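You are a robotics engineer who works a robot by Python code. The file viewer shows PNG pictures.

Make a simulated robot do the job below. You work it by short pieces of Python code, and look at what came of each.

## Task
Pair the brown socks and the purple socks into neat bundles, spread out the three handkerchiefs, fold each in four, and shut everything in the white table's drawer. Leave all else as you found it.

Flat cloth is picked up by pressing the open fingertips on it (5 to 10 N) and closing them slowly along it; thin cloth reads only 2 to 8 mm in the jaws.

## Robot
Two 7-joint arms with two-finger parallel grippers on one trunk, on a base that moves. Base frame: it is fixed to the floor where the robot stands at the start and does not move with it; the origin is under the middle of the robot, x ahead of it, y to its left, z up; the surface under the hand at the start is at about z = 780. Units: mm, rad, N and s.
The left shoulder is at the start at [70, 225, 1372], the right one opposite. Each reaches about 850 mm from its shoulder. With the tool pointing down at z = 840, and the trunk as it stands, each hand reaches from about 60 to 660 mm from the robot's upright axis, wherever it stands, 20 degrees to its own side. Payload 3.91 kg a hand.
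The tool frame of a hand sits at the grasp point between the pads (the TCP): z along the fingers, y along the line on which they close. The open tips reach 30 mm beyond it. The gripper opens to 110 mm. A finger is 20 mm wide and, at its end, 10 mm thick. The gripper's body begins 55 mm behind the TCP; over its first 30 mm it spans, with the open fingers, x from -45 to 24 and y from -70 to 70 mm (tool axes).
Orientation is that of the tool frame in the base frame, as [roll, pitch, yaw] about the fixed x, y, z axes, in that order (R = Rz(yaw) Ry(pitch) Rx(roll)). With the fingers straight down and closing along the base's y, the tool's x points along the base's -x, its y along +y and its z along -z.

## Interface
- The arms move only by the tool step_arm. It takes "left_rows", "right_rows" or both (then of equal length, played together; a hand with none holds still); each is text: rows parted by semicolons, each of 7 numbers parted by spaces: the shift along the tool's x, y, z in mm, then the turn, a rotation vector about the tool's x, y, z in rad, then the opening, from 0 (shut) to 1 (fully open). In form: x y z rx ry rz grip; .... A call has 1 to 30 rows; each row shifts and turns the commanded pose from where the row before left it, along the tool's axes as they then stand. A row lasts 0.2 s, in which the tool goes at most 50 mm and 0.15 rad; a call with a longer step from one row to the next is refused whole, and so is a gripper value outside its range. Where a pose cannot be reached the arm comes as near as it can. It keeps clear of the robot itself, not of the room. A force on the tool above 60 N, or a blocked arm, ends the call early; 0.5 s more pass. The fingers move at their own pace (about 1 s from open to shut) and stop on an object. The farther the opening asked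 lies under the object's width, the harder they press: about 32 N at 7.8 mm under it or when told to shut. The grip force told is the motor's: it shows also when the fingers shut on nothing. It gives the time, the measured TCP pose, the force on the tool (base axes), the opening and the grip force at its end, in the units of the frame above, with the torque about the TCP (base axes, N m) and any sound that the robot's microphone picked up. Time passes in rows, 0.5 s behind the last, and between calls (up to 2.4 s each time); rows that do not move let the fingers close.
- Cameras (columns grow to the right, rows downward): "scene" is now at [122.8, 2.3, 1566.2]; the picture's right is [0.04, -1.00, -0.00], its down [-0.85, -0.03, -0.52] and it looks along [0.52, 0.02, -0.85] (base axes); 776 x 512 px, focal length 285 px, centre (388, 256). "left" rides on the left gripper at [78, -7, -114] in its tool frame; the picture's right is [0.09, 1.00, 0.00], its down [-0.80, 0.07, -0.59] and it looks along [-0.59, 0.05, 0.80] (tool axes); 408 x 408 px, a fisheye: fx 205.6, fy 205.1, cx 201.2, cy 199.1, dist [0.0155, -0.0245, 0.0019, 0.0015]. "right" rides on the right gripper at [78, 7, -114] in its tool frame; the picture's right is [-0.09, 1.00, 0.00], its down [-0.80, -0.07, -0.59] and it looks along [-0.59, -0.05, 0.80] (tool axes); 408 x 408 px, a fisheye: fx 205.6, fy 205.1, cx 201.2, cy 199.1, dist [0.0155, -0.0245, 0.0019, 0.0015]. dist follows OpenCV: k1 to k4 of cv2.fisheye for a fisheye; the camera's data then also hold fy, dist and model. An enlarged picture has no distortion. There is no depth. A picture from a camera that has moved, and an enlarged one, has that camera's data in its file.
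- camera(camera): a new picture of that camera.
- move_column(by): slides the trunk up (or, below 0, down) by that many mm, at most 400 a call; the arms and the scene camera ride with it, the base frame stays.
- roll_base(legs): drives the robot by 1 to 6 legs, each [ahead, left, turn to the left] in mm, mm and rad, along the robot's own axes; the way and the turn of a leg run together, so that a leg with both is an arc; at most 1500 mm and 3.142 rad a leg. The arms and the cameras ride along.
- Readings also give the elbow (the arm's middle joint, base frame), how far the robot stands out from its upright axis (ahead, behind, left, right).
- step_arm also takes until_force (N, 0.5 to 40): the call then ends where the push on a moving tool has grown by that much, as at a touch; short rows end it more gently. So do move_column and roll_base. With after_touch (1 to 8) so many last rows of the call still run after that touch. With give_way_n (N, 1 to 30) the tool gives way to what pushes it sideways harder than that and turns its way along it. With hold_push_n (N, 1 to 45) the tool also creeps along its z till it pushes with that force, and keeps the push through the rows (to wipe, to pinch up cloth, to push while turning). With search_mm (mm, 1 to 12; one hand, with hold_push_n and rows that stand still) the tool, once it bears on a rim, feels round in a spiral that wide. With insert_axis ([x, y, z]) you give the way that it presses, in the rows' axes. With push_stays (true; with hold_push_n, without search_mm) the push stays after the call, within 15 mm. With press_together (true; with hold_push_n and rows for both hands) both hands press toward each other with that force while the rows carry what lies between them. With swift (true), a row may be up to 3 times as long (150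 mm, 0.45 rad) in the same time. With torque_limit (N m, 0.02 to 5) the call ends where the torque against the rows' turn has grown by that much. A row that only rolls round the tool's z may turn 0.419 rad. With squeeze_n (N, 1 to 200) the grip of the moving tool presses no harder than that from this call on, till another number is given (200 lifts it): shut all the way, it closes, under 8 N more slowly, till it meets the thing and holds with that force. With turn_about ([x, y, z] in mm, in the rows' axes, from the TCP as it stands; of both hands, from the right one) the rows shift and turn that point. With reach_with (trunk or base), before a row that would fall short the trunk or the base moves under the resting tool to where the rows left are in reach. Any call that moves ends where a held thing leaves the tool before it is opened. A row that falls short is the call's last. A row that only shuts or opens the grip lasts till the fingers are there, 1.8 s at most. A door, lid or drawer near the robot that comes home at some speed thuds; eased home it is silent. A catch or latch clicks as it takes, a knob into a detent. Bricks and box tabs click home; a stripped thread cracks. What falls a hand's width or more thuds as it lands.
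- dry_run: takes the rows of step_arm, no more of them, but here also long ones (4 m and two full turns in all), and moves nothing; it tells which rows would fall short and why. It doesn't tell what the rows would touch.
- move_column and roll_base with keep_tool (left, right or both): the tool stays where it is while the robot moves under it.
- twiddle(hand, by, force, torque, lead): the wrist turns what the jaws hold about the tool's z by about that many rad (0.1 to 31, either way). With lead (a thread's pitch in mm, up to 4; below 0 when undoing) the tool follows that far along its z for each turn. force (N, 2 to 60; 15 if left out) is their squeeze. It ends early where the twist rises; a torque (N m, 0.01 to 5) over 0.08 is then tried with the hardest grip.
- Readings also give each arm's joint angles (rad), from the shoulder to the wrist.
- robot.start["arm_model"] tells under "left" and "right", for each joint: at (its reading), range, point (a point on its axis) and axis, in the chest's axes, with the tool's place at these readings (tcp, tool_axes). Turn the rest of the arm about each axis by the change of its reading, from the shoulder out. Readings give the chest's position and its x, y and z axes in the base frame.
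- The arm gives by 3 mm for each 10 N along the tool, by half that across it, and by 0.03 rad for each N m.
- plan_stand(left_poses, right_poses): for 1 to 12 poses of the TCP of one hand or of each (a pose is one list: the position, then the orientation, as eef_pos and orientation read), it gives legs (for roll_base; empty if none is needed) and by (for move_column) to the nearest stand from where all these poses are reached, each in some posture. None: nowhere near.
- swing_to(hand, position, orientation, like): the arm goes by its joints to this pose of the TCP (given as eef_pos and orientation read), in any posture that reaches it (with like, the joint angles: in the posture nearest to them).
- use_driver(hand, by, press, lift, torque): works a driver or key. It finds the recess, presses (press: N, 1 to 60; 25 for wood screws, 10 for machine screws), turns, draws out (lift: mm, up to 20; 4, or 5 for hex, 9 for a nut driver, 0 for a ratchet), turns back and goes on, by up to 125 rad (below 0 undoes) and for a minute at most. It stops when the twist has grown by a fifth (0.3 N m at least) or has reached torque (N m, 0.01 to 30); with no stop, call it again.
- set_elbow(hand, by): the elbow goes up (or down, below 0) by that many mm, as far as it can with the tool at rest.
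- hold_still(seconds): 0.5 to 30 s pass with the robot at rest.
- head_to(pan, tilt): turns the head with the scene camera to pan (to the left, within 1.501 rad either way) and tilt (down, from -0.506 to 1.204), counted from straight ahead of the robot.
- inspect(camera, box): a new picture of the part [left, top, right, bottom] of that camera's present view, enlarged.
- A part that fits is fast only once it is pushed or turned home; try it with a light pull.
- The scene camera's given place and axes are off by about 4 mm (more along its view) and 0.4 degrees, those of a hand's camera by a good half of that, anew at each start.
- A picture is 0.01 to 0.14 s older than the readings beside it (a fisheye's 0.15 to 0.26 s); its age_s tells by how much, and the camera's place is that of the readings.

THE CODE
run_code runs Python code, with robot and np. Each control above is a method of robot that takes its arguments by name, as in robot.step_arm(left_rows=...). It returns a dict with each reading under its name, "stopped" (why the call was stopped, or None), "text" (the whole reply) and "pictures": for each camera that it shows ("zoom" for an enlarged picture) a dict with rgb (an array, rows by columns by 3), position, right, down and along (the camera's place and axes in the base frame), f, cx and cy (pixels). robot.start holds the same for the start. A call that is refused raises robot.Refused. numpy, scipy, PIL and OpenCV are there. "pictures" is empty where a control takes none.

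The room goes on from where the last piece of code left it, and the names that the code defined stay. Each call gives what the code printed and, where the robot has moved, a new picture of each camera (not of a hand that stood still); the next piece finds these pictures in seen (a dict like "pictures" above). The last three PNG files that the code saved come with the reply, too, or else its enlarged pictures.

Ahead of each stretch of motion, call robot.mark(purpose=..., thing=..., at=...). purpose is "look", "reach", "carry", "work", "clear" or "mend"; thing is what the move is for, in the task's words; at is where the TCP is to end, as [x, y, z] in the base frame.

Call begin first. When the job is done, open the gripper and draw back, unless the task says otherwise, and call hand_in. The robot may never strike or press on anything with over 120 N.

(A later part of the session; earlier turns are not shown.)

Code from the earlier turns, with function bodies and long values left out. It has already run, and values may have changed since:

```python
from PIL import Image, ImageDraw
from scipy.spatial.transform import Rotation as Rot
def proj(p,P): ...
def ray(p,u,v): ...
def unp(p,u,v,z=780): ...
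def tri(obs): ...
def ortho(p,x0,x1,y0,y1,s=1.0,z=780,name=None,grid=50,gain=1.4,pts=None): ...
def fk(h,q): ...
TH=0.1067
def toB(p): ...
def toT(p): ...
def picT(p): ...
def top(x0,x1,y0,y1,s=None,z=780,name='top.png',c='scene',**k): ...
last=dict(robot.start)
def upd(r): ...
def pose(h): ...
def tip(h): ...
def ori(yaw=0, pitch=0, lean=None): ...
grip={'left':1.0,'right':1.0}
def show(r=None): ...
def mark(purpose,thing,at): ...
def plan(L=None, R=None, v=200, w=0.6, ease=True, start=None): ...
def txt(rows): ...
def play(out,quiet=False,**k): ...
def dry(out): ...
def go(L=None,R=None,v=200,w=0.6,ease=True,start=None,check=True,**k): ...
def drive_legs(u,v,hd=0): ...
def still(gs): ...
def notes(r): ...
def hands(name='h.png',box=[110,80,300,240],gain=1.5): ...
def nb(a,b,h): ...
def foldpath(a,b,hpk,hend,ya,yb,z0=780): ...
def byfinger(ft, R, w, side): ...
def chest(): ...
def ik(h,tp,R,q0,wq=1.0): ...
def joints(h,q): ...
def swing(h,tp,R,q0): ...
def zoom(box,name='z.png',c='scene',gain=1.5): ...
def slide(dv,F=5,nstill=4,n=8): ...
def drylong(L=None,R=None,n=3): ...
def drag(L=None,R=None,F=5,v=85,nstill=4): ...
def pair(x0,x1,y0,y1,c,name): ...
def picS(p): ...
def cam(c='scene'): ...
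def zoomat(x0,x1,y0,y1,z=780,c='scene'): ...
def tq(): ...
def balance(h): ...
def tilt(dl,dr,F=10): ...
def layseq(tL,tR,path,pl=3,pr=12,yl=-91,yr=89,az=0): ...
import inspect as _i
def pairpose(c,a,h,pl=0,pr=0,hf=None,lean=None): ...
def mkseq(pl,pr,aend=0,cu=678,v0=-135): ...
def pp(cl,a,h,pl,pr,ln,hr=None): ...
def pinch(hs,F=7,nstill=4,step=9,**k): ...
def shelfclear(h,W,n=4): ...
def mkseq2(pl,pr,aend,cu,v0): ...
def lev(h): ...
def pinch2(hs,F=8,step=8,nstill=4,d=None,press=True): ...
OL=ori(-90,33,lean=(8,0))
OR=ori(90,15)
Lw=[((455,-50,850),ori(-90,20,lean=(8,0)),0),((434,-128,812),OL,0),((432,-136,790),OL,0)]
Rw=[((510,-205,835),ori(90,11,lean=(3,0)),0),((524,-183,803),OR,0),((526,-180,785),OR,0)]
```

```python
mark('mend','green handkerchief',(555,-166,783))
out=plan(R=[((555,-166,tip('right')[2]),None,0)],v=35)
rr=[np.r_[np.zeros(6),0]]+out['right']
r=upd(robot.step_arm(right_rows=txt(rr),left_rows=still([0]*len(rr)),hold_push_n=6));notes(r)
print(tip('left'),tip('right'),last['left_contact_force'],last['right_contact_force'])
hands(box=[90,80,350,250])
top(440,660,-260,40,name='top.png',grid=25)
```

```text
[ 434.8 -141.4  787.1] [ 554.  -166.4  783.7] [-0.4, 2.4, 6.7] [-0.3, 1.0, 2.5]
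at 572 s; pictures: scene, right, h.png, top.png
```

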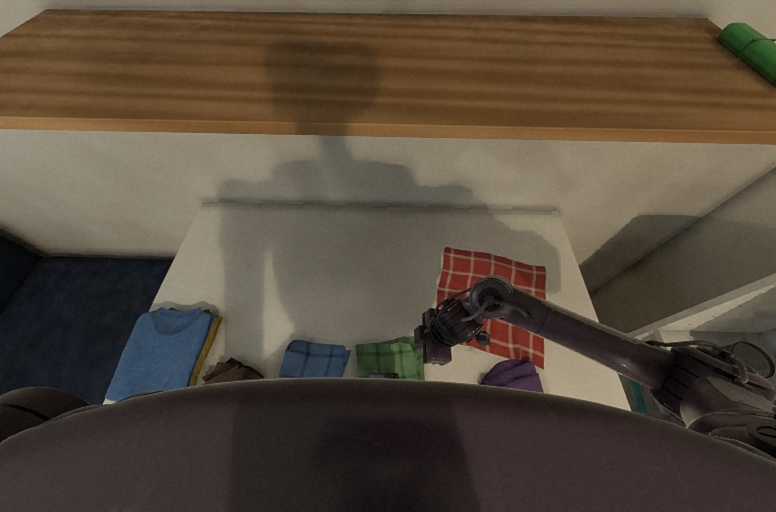

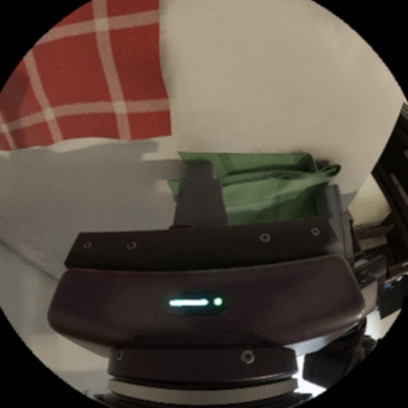

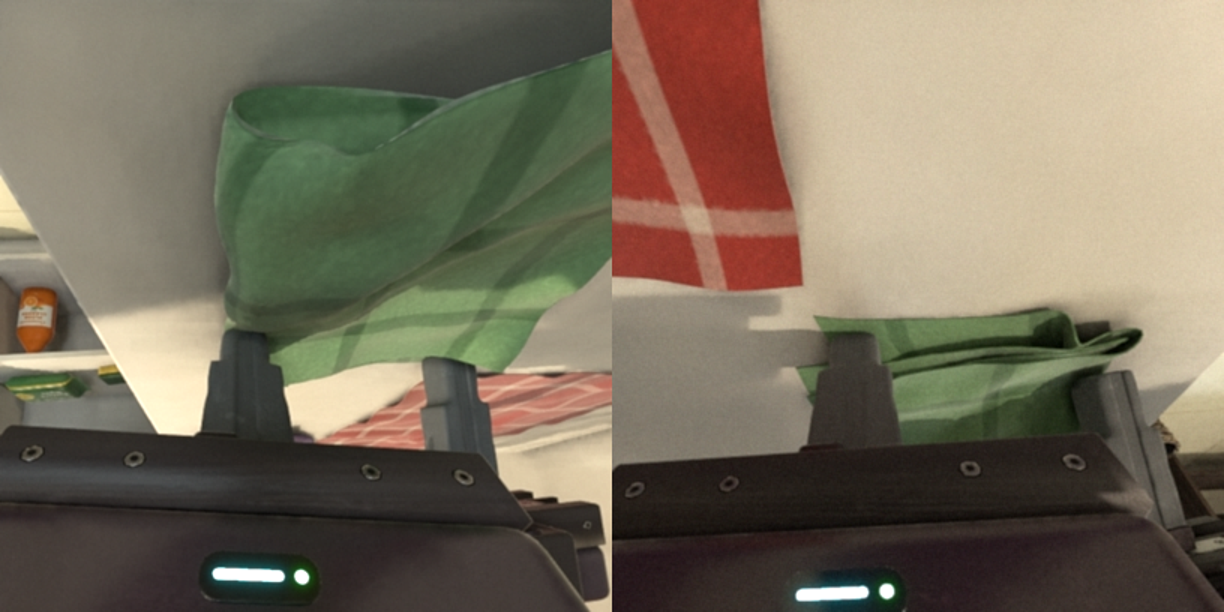

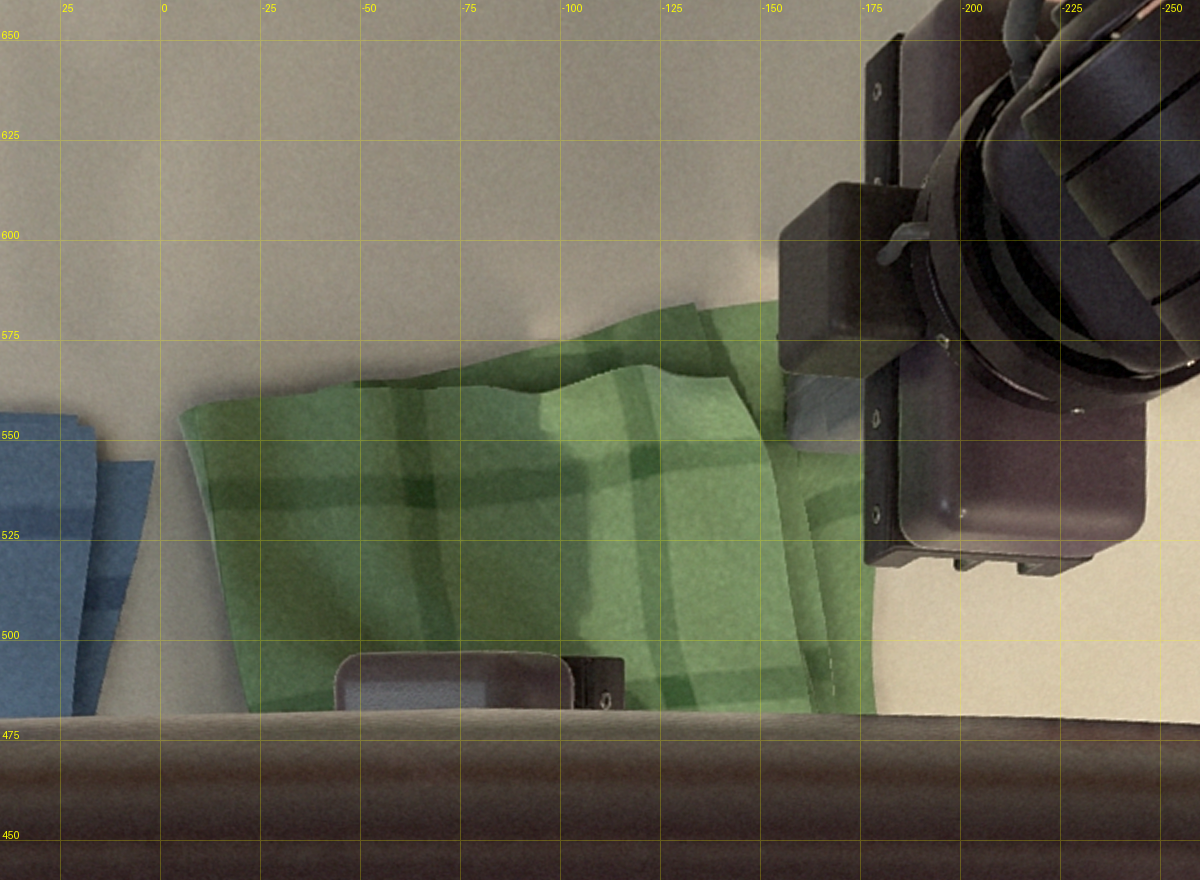

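```python
mark('clear','green handkerchief',(560,-260,880))
Lw=[(tip('left')+[0,12,26],OL,0),((520,-20,880),ori(-110,10,lean=(8,0)),20),((680,-10,890),ori(-150,0,lean=(8,0)),32)]
Rw=[(tip('right')+[0,-6,26],OR,0),((560,-240,865),ori(80,8),20),((560,-300,885),ori(60,4),32)]
t=dry(plan(Lw,Rw,v=[90,200,200],w=0.7))
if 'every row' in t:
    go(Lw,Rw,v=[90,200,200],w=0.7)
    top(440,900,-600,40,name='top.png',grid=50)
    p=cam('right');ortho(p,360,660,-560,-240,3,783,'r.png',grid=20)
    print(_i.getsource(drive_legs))
```

```text
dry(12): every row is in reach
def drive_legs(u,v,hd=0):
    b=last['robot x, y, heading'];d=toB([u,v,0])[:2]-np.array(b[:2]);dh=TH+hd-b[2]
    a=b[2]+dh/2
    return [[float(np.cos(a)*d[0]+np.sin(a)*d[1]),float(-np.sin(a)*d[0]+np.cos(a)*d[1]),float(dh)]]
at 576 s; pictures: scene, right, left, top.png, r.png
```

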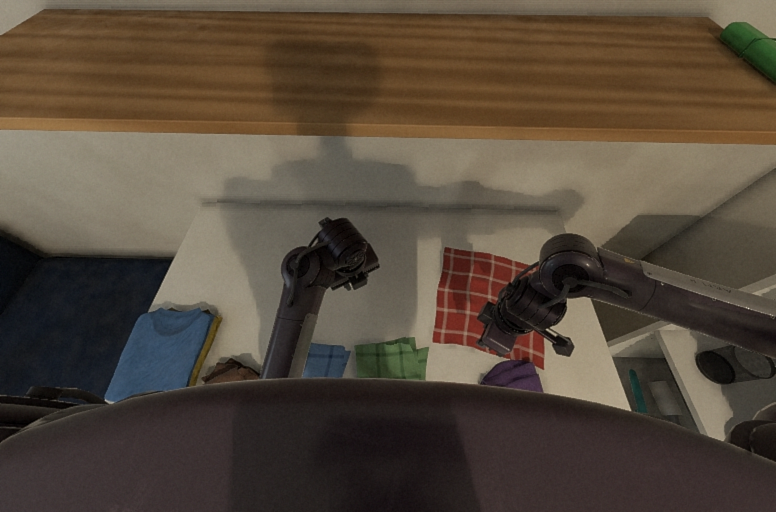

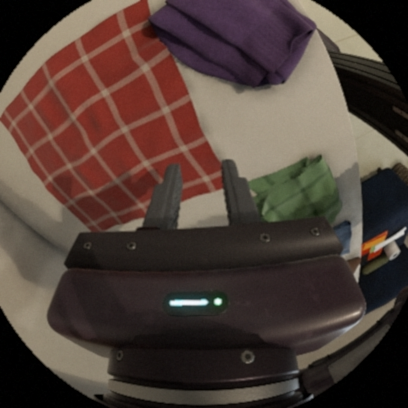

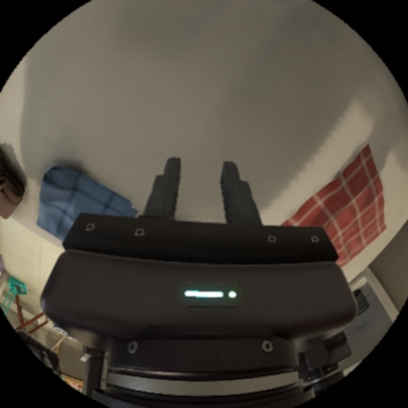

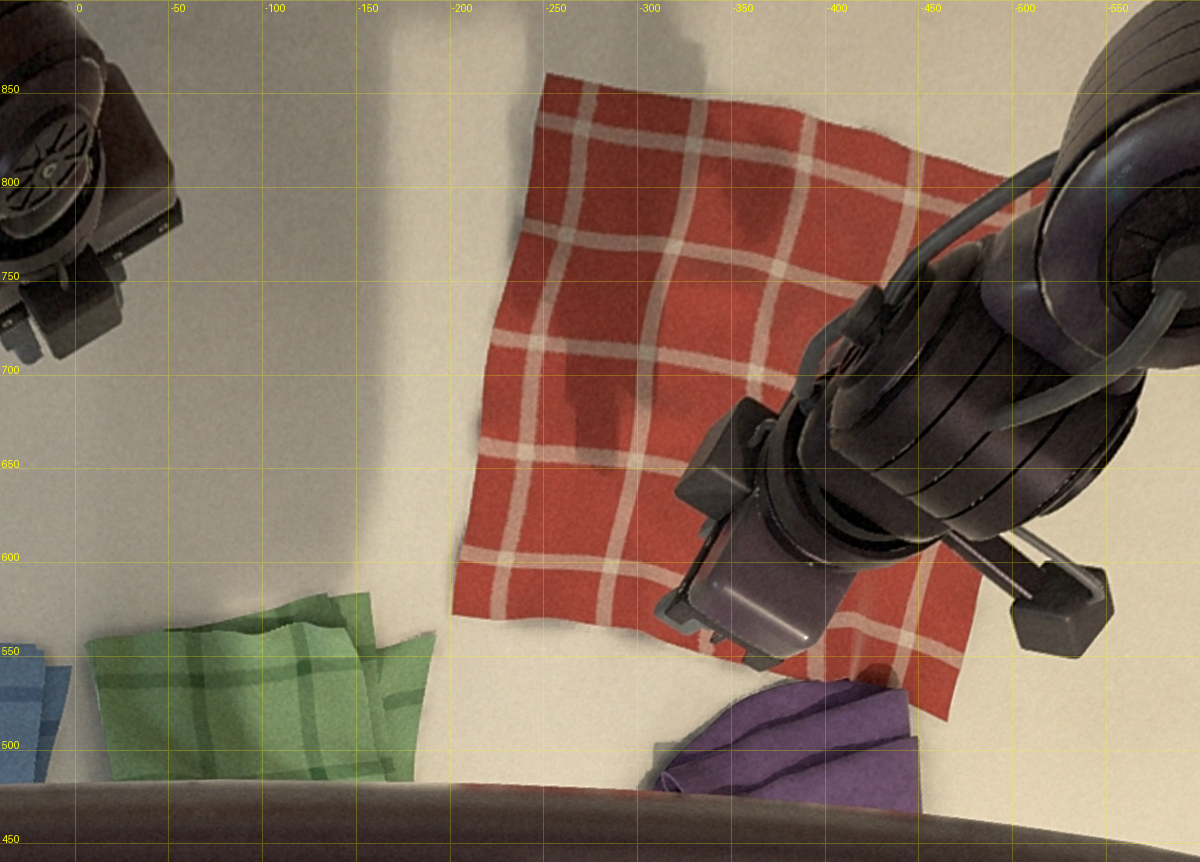

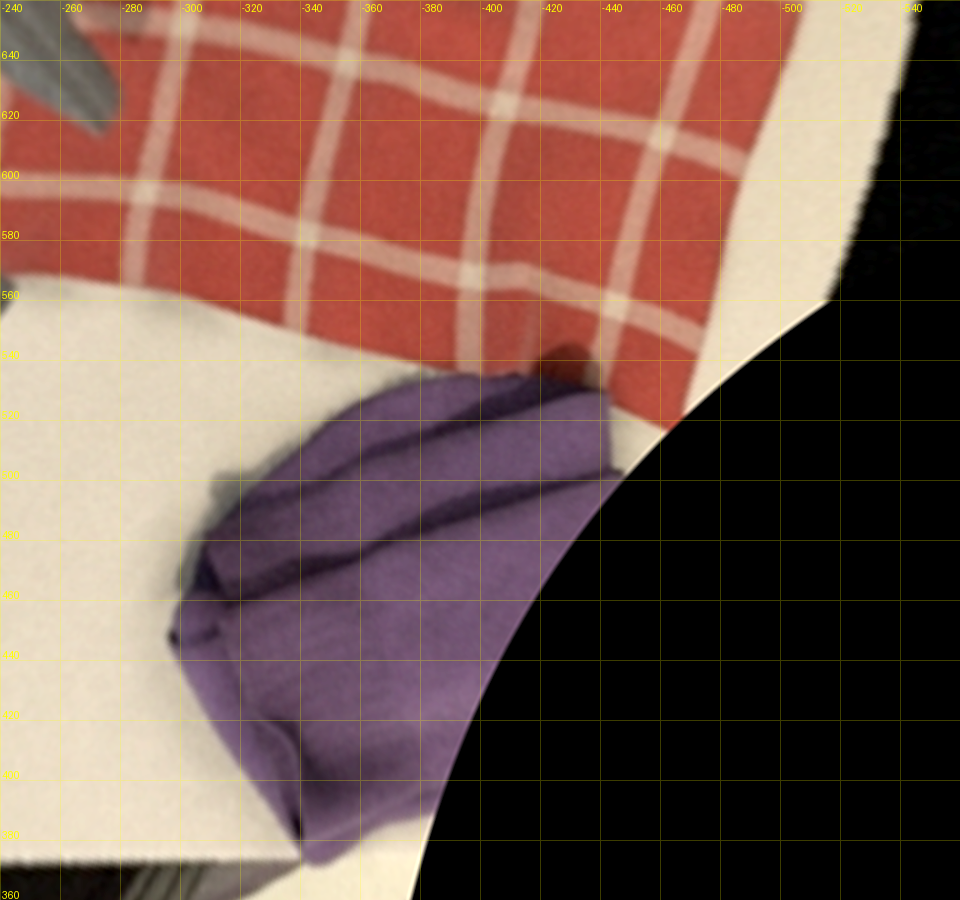

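```python
print(toT(last['right_elbow']),toT(last['left_elbow']))
mark('reach','red handkerchief',(582,-222,782))
r=upd(robot.roll_base(legs=drive_legs(222,-230,np.radians(-13))));notes(r)
b=last['robot x, y, heading'];print(toT([b[0],b[1],0]),np.degrees(b[2]-TH),tip('left'),tip('right'),toT(last['right_elbow']),toT(last['left_elbow']))
top(420,920,-640,-100,name='top.png',grid=50)
```

```text
[ 443.4 -583.5 1219. ] [ 327.1   86.7 1013. ]
[ 220.4 -230.7    0. ] -13.103544774641929 [ 653.8 -237.8  886.4] [ 474.2 -495.6  883.9] [ 298.2 -746.  1219. ] [ 331.8  -66.7 1013. ]
at 578 s; pictures: scene, right, left, top.png
```

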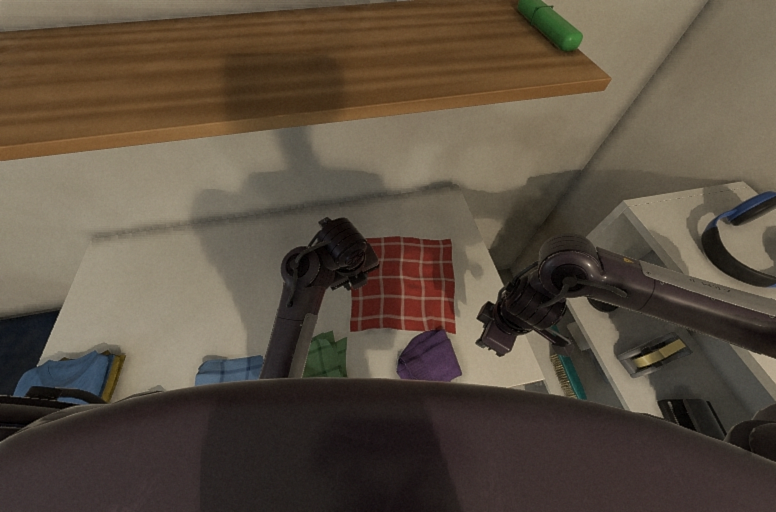

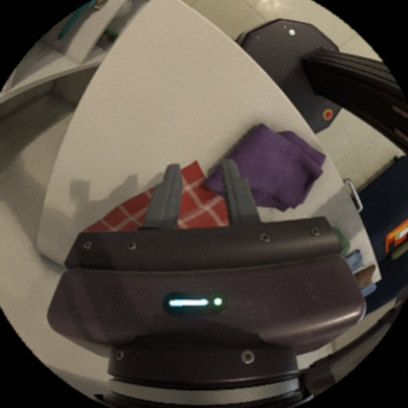

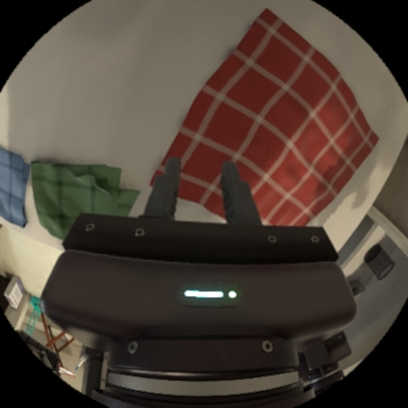

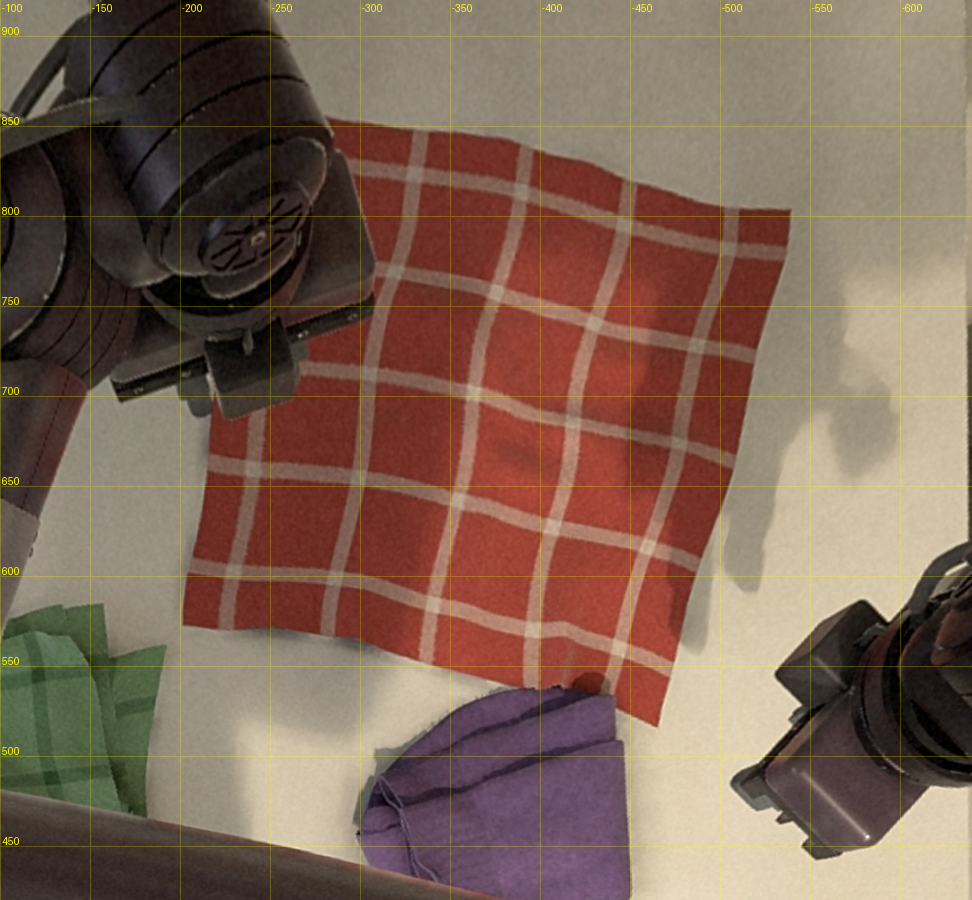

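```python
aN=np.array([592,-226,780.]);aF=np.array([837,-269,780.]);bN=np.array([549,-432,780.]);bF=np.array([791,-495,780.])
def redfold(aN,aF,bN,bF,leanF,azF,pF,rollN=22,hpk=85,hend=11):
    prof=[(0.05,0.33),(0.24,0.8),(0.5,1.0),(0.75,0.82),(0.92,0.48),(1,0)]
    Lw=[];Rw=[]
    for f,k in prof:
        h=max(hpk*k,hend)
        Rw.append((aN+(bN-aN)*f+[0,0,h],ori(-6-8*f,4,lean=(rollN*f+1e-6,78))))
        Lw.append((aF+(bF-aF)*f+[0,0,h],ori(-189-3*f,-10+(pF+10)*f,lean=(leanF*f+1e-6,azF))))
    return Lw,Rw
ON=ori(-6,4);OF=ori(-189,-10)
pre_L=[((790,-255,850),ori(-180,-6)),(aF+[0,0,6],OF)];pre_R=[((560,-300,865),ori(15,4)),(aN+[0,0,5],ON)]
drylong(pre_L,pre_R)
for lF,pF in [(0,-25),(12,-25),(20,-25),(20,-32),(28,-28)]:
    Lw,Rw=redfold(aN,aF,bN,bF,lF,-102,pF)
    Lx=Lw+[(Lw[-1][0]+[-8,-45,-2],Lw[-1][1])];Rx=Rw+[(Rw[-1][0]+[-10,-45,-2],Rw[-1][1])]
    print(lF,pF,end=' ');drylong(pre_L+Lx,pre_R+Rx)
```

```text
drylong: every row is in reach
0 -25 drylong: left hand would fall short: row 8, 9 (row 8: the arm would meet the robot's body; short by 35.0 mm and 0.017 rad; no clear posture reaches the last pose from here; it does with the base 71.0 mm ahead and -71.0 to the left; with reach_with the robot looks for a place from which the rows are in reach)
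12 -25 drylong: left hand would fall short: row 9 (row 9: the arm would meet the robot's body; short by 46.0 mm and 0.0 rad; the last pose is in reach with the trunk moved by -150.0 mm; with reach_with the robot looks for a place from which the rows are in reach)
20 -25 drylong: left hand would fall short: row 9 (row 9: the arm would meet the robot's body; short by 40.0 mm and 0.0 rad; the last pose is in reach with the trunk moved by -100.0 mm; with reach_with the robot looks for a place from which the rows are in reach)
20 -32 drylong: left hand would fall short: row 9 (row 9: the arm would meet the robot's body; short by 23.0 mm and 0.0 rad; another posture of the arm reaches the last pose; with reach_with the robot looks for a place from which the rows are in reach)
28 -28 drylong: left hand would fall short: row 9 (row 9: the arm would meet the robot's body; short by 33.0 mm and 0.0 rad; another posture of the arm reaches the last pose; with reach_with the robot looks for a place from which the rows are in reach)
at 578 s; pictures: scene
```

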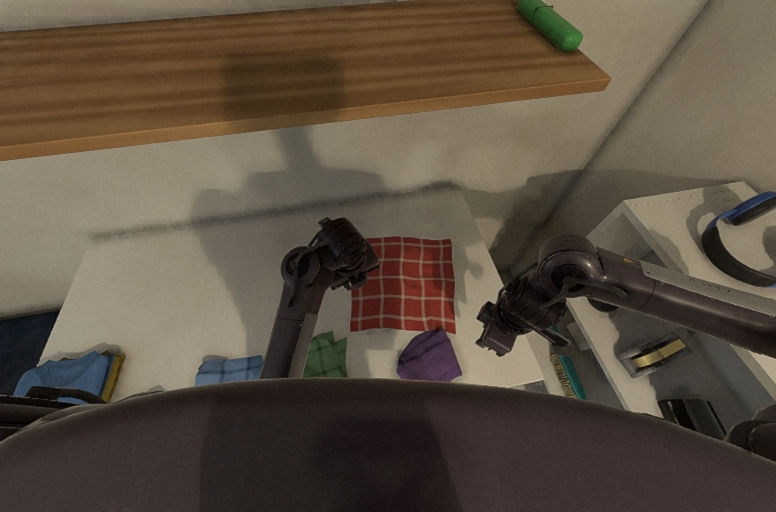

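```python
def baseT():
    b=last['robot x, y, heading'];return toT([b[0],b[1],0])[:2],np.degrees(b[2]-TH)
def emu(W,bu,bv,hd,dz=0):
    c,h0=baseT();Q=Rot.from_euler('z',h0-hd,degrees=True).as_matrix()
    return [(np.r_[c,0]+Q@(np.array(w[0],float)-[bu,bv,dz]),Q@w[1])+tuple(w[2:]) for w in W]
for hd,bu,bv in [(-18,222,-230),(-22,222,-230),(-22,235,-222),(-26,235,-222)]:
    Lw,Rw=redfold(aN,aF,bN,bF,10,-102,-24)
    Lx=Lw+[(Lw[-1][0]+[-8,-45,-2],Lw[-1][1])];Rx=Rw+[(Rw[-1][0]+[-10,-45,-2],Rw[-1][1])]
    print(hd,bu,bv,end=' ');drylong(emu(pre_L+Lx,bu,bv,hd),emu(pre_R+Rx,bu,bv,hd))
```

```text
-18 222 -230 drylong: left hand would fall short: row 9 (row 9: the arm would meet the robot's body; short by 17.0 mm and 0.0 rad; the last pose is in reach with the trunk moved by -100.0 mm; with reach_with the robot looks for a place from which the rows are in reach)
-22 222 -230 drylong: every row is in reach
-22 235 -222 drylong: every row is in reach
-26 235 -222 drylong: every row is in reach
at 578 s; pictures: scene
```

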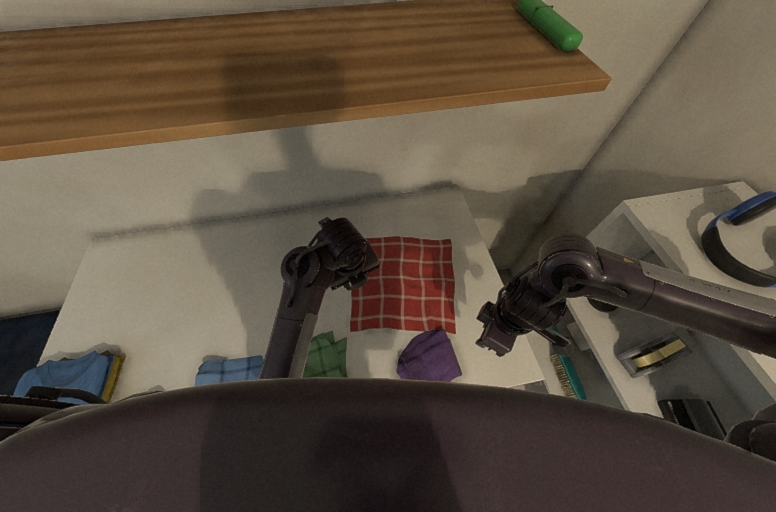

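```python
mark('reach','red handkerchief',(592,-226,782))
Lw0=[((760,-252,870),ori(-178,-6),26),(aF+[-6,0,40],OF,26)];Rw0=[((540,-360,875),ori(20,4),26),(aN+[-4,-10,42],ON,26)]
t=dry(plan(Lw0,Rw0,v=220,w=0.7))
if 'every row' in t:
    go(Lw0,Rw0,v=220,w=0.7)
    r=upd(robot.roll_base(legs=drive_legs(230,-226,np.radians(-24)),keep_tool='both'));notes(r)
    print(baseT(),tip('left'),tip('right'),toT(last['right_elbow']),toT(last['left_elbow']))
    p=cam('left');ortho(p,780,900,-340,-200,6,781,'l.png',grid=10)
    p=cam('right');ortho(p,530,650,-300,-160,6,781,'r.png',grid=10)
```

```text
dry(8): every row is in reach
(array([ 232.2, -228.2]), np.float64(-23.875151323101406)) [ 831.6 -268.6  819.3] [ 588.9 -235.5  821.8] [ 480.  -494.9 1197. ] [ 512.   -64.9 1038. ]
at 582 s; pictures: scene, right, left, l.png, r.png
```

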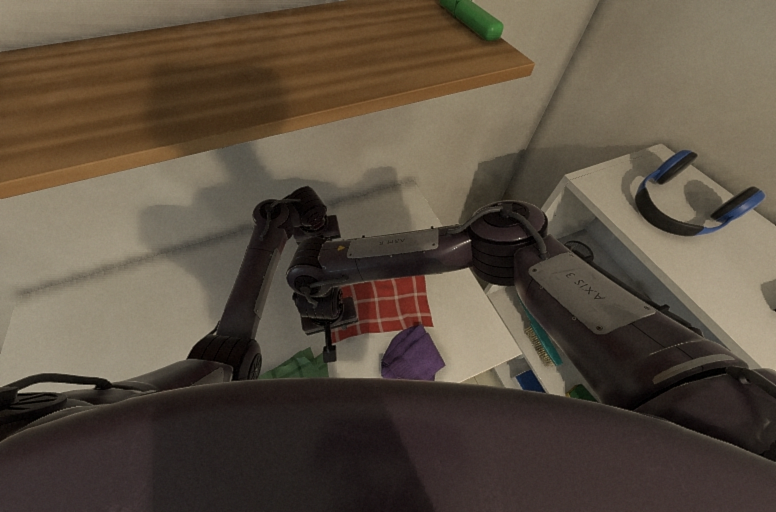

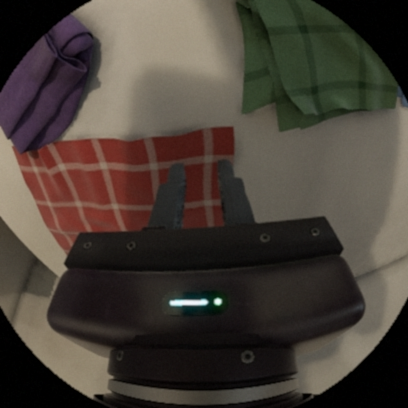

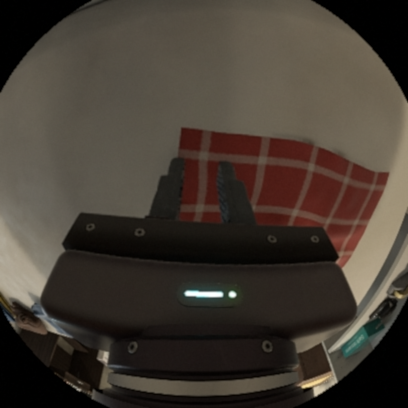

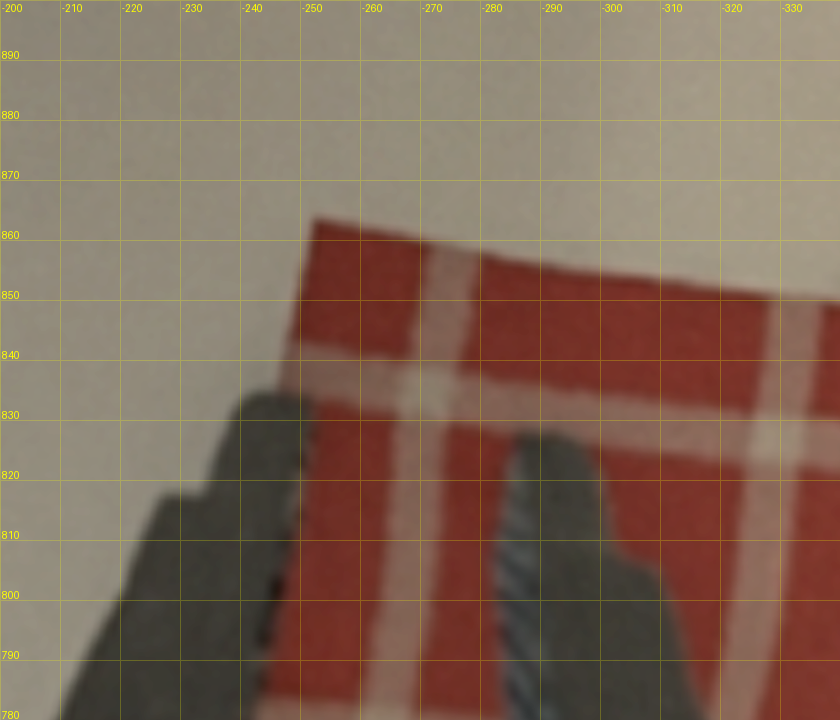

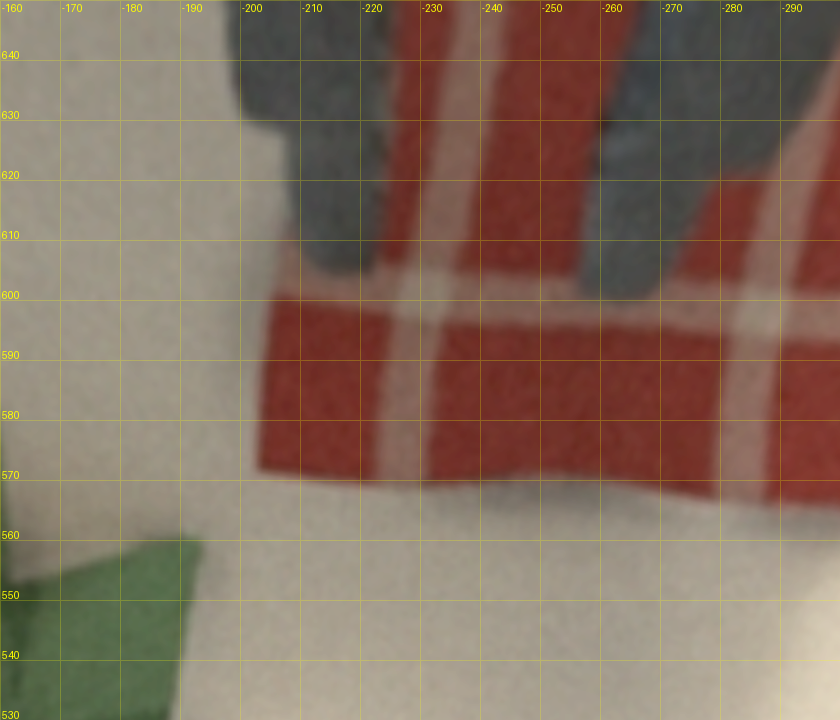

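```python
aF=np.array([841,-272,781.]);aN=np.array([588,-227,780.])
go(L=[(aF+[0,0,12],OF,28),(aF+[0,0,4],OF,28)],R=[(aN+[0,0,12],ON,28),(aN+[0,0,4],ON,28)],v=[90,50])
mark('work','red handkerchief',(588,-227,781))
pinch2(['left','right'],9,step=8)
hands()
```

```text
left level 0.02 fix 0.02 force [-0.6, 0.1, 9.6]
right level -0.02 fix -0.02 force [2.5, 0.3, 11.3]
pinch {'left': (array([ 843.2, -273.4,  782.9]), 1.9, 10.8, 0.09), 'right': (array([ 588.4, -226.1,  781.9]), 1.6, 3.6, -0.02)}
at 592 s; pictures: scene, right, left, h.png
```

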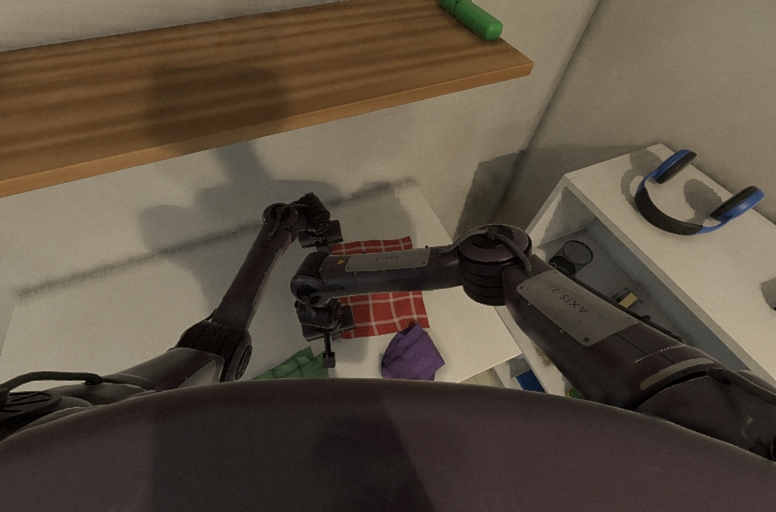

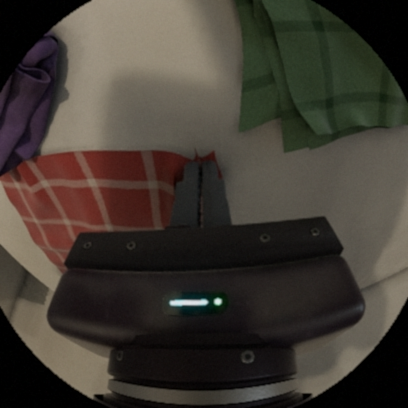

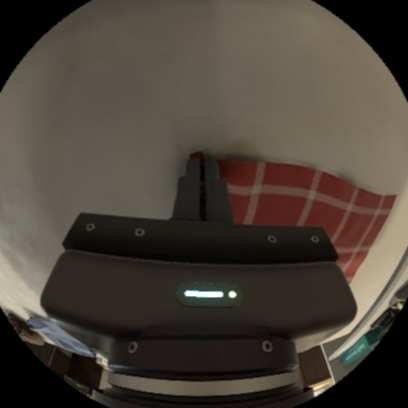

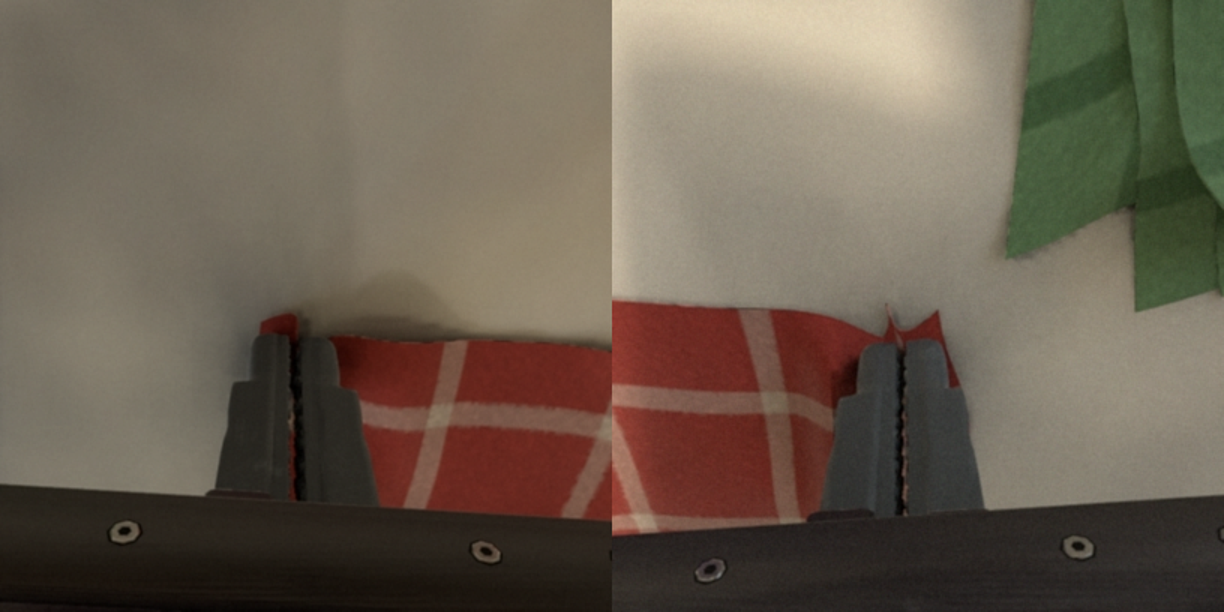

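```python
upd(robot.step_arm(left_rows=still([0]),right_rows=still([0]),squeeze_n=28))
print(last['left_grip_width'],last['left_finger_force'],last['right_grip_width'],last['right_finger_force'])
aN=tip('right');aF=tip('left');aN[2]=aF[2]=780
bN=np.array([549,-428,780.]);bF=np.array([795,-492,780.])
Lw,Rw=redfold(aN,aF,bN,bF,8,-102,-22)
t=dry(plan(Lw,Rw,v=140))
if 'every row' in t:
    mark('work','red handkerchief',bN+[0,0,11])
    go(Lw[:4],Rw[:4],v=130)
    print(tip('left'),tip('right'),last['left_grip_width'],last['right_grip_width'],toT(last['right_elbow']))
    top(460,900,-620,-180,name='top.png',grid=50)
    p=cam('left');ortho(p,740,900,-600,-400,5,781,'l.png',grid=20)
    p=cam('right');ortho(p,460,620,-520,-320,5,781,'r.png',grid=20)
```

```text
1.6 31.6 0.0 25.1
dry(12): every row is in reach
  > stopped in row 3 (right hand): the held thing left the tool; the commanded pose is now the measured one
STOPPED stopped in row 3 (right hand): the held thing left the tool; the commanded pose is now the measured one
[ 835.7 -300.4  822.9] [ 582.3 -252.2  823.1] 1.6 0.0 [ 466.3 -528.7 1181. ]
at 594 s; pictures: scene, right, left, top.png, l.png, r.png
```

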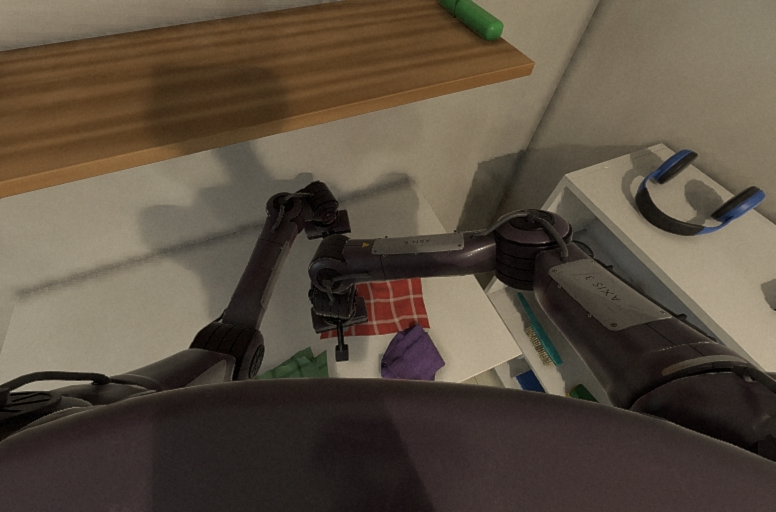

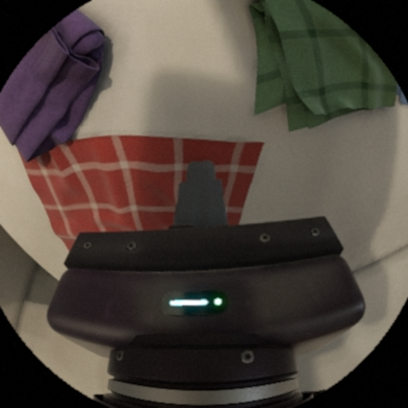

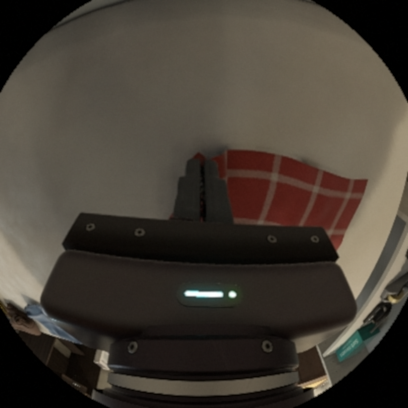

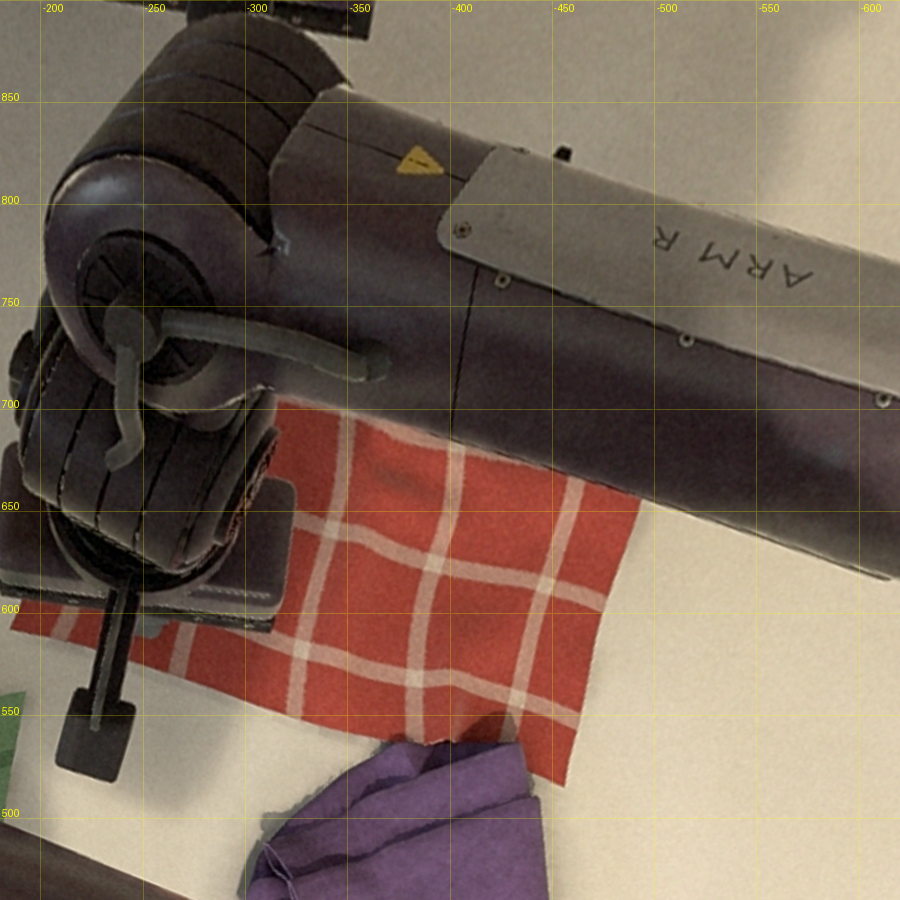

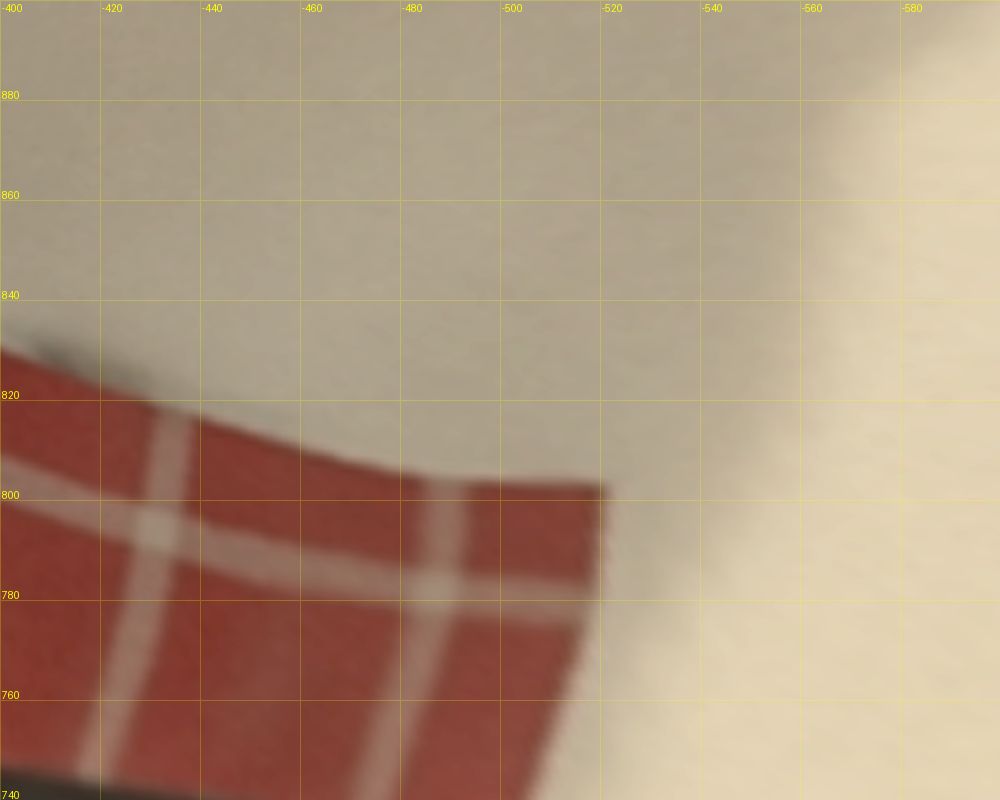

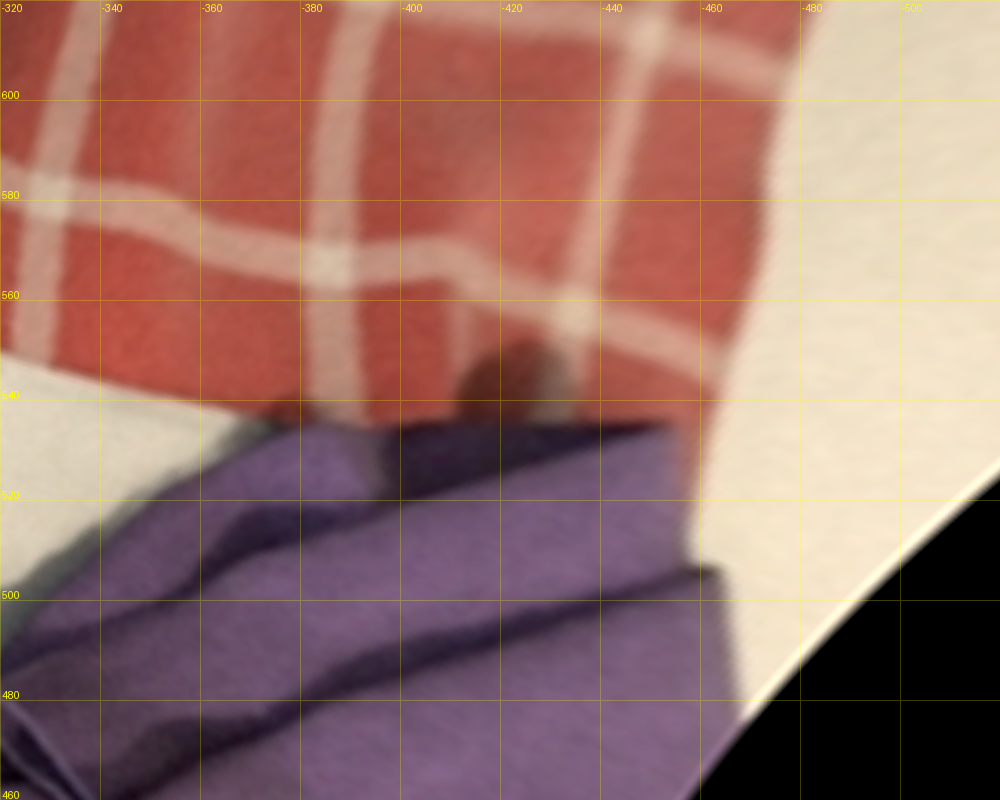

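```python
p=cam('right');ortho(p,540,700,-300,-140,5,781,'r.png',grid=10)
```

```text
at 594 s; pictures: r.png
```

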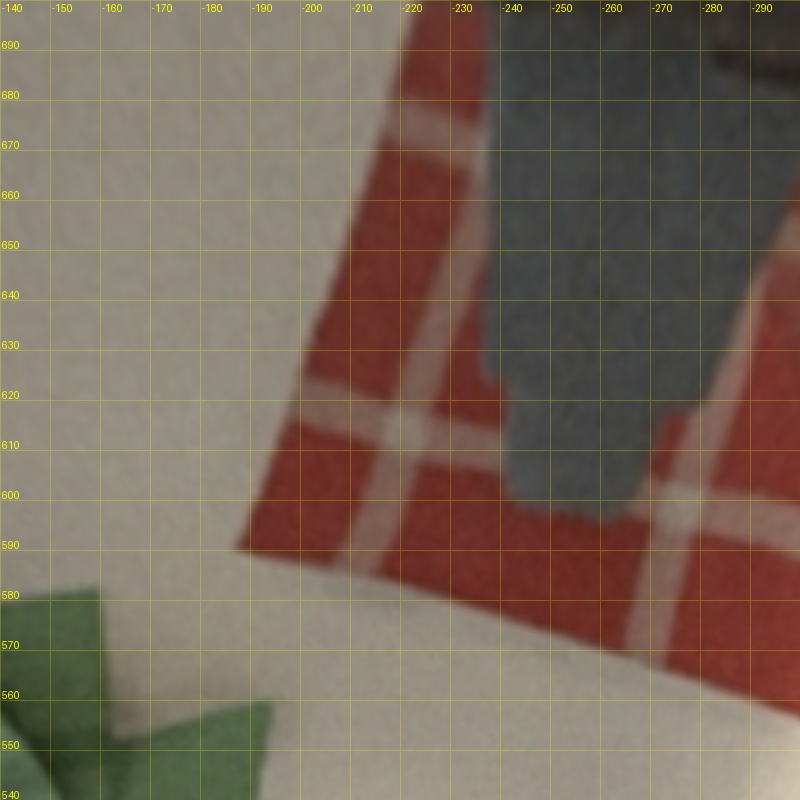

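```python
aN=np.array([602,-218,780.]);ON=ori(-16,3)
mark('mend','red handkerchief',(602,-218,781))
go(R=[(aN+[-3,-6,22],ON,36),(aN+[0,0,4],ON,36)],v=[70,50])
pinch2(['right'],9,step=8)
zoom([130,100,280,230],'z2.png','right',gain=2.2)
```

```text
right level -0.09 fix -0.09 force [0.4, 0.8, 10.7]
pinch {'right': (array([ 603. , -216.4,  781.6]), 1.9, 29.3, -0.09)}
at 600 s; pictures: scene, right, z2.png
```

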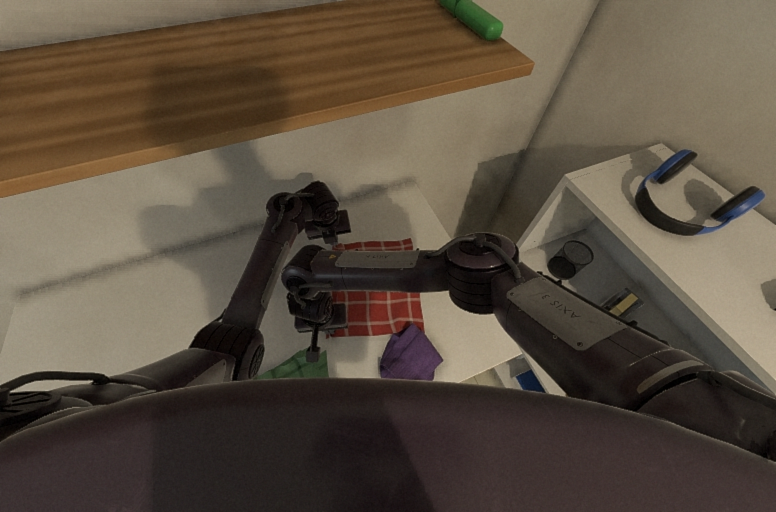

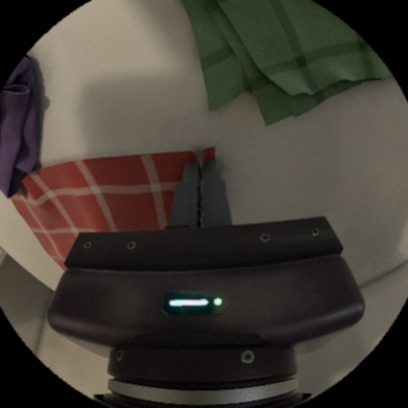

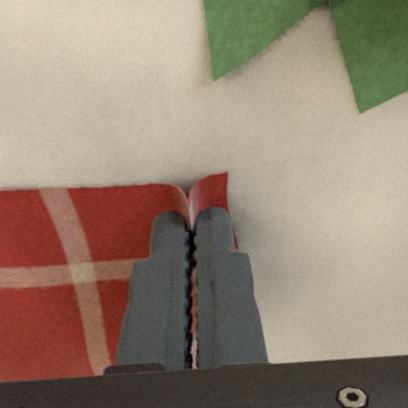

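```python
aN=tip('right');aN[2]=780;aF=np.array([843,-273,780.])
bN=np.array([552,-402,780.]);bF=np.array([791,-480,780.])
Lw,Rw=redfold(aN,aF,bN,bF,8,-102,-22,hpk=78)
Lw[0]=(tip('left')+[0,-3,4],pose('left')[1])
Rw=[(p_,ori(-15,3,lean=(22*f+1e-6,76))) for (p_,_),f in zip(Rw,[.05,.24,.5,.75,.92,1])]
t=dry(plan(Lw,Rw,v=140))
if 'every row' in t:
    mark('work','red handkerchief',bN+[0,0,11])
    go(Lw[:4],Rw[:4],v=125)
    print(tip('left'),tip('right'),last['left_grip_width'],last['right_grip_width'],toT(last['right_elbow']))
    top(460,900,-620,-180,name='top.png',grid=50)
    p=cam('left');ortho(p,740,900,-600,-400,5,781,'l.png',grid=20)
    p=cam('right');ortho(p,460,620,-520,-320,5,781,'r.png',grid=20)
```

```text
dry(11): every row is in reach
[ 803.6 -428.2  843.1] [ 563.8 -357.6  841. ] 1.6 1.9 [ 373.6 -671.6 1180. ]
at 602 s; pictures: scene, right, left, top.png, l.png, r.png
```

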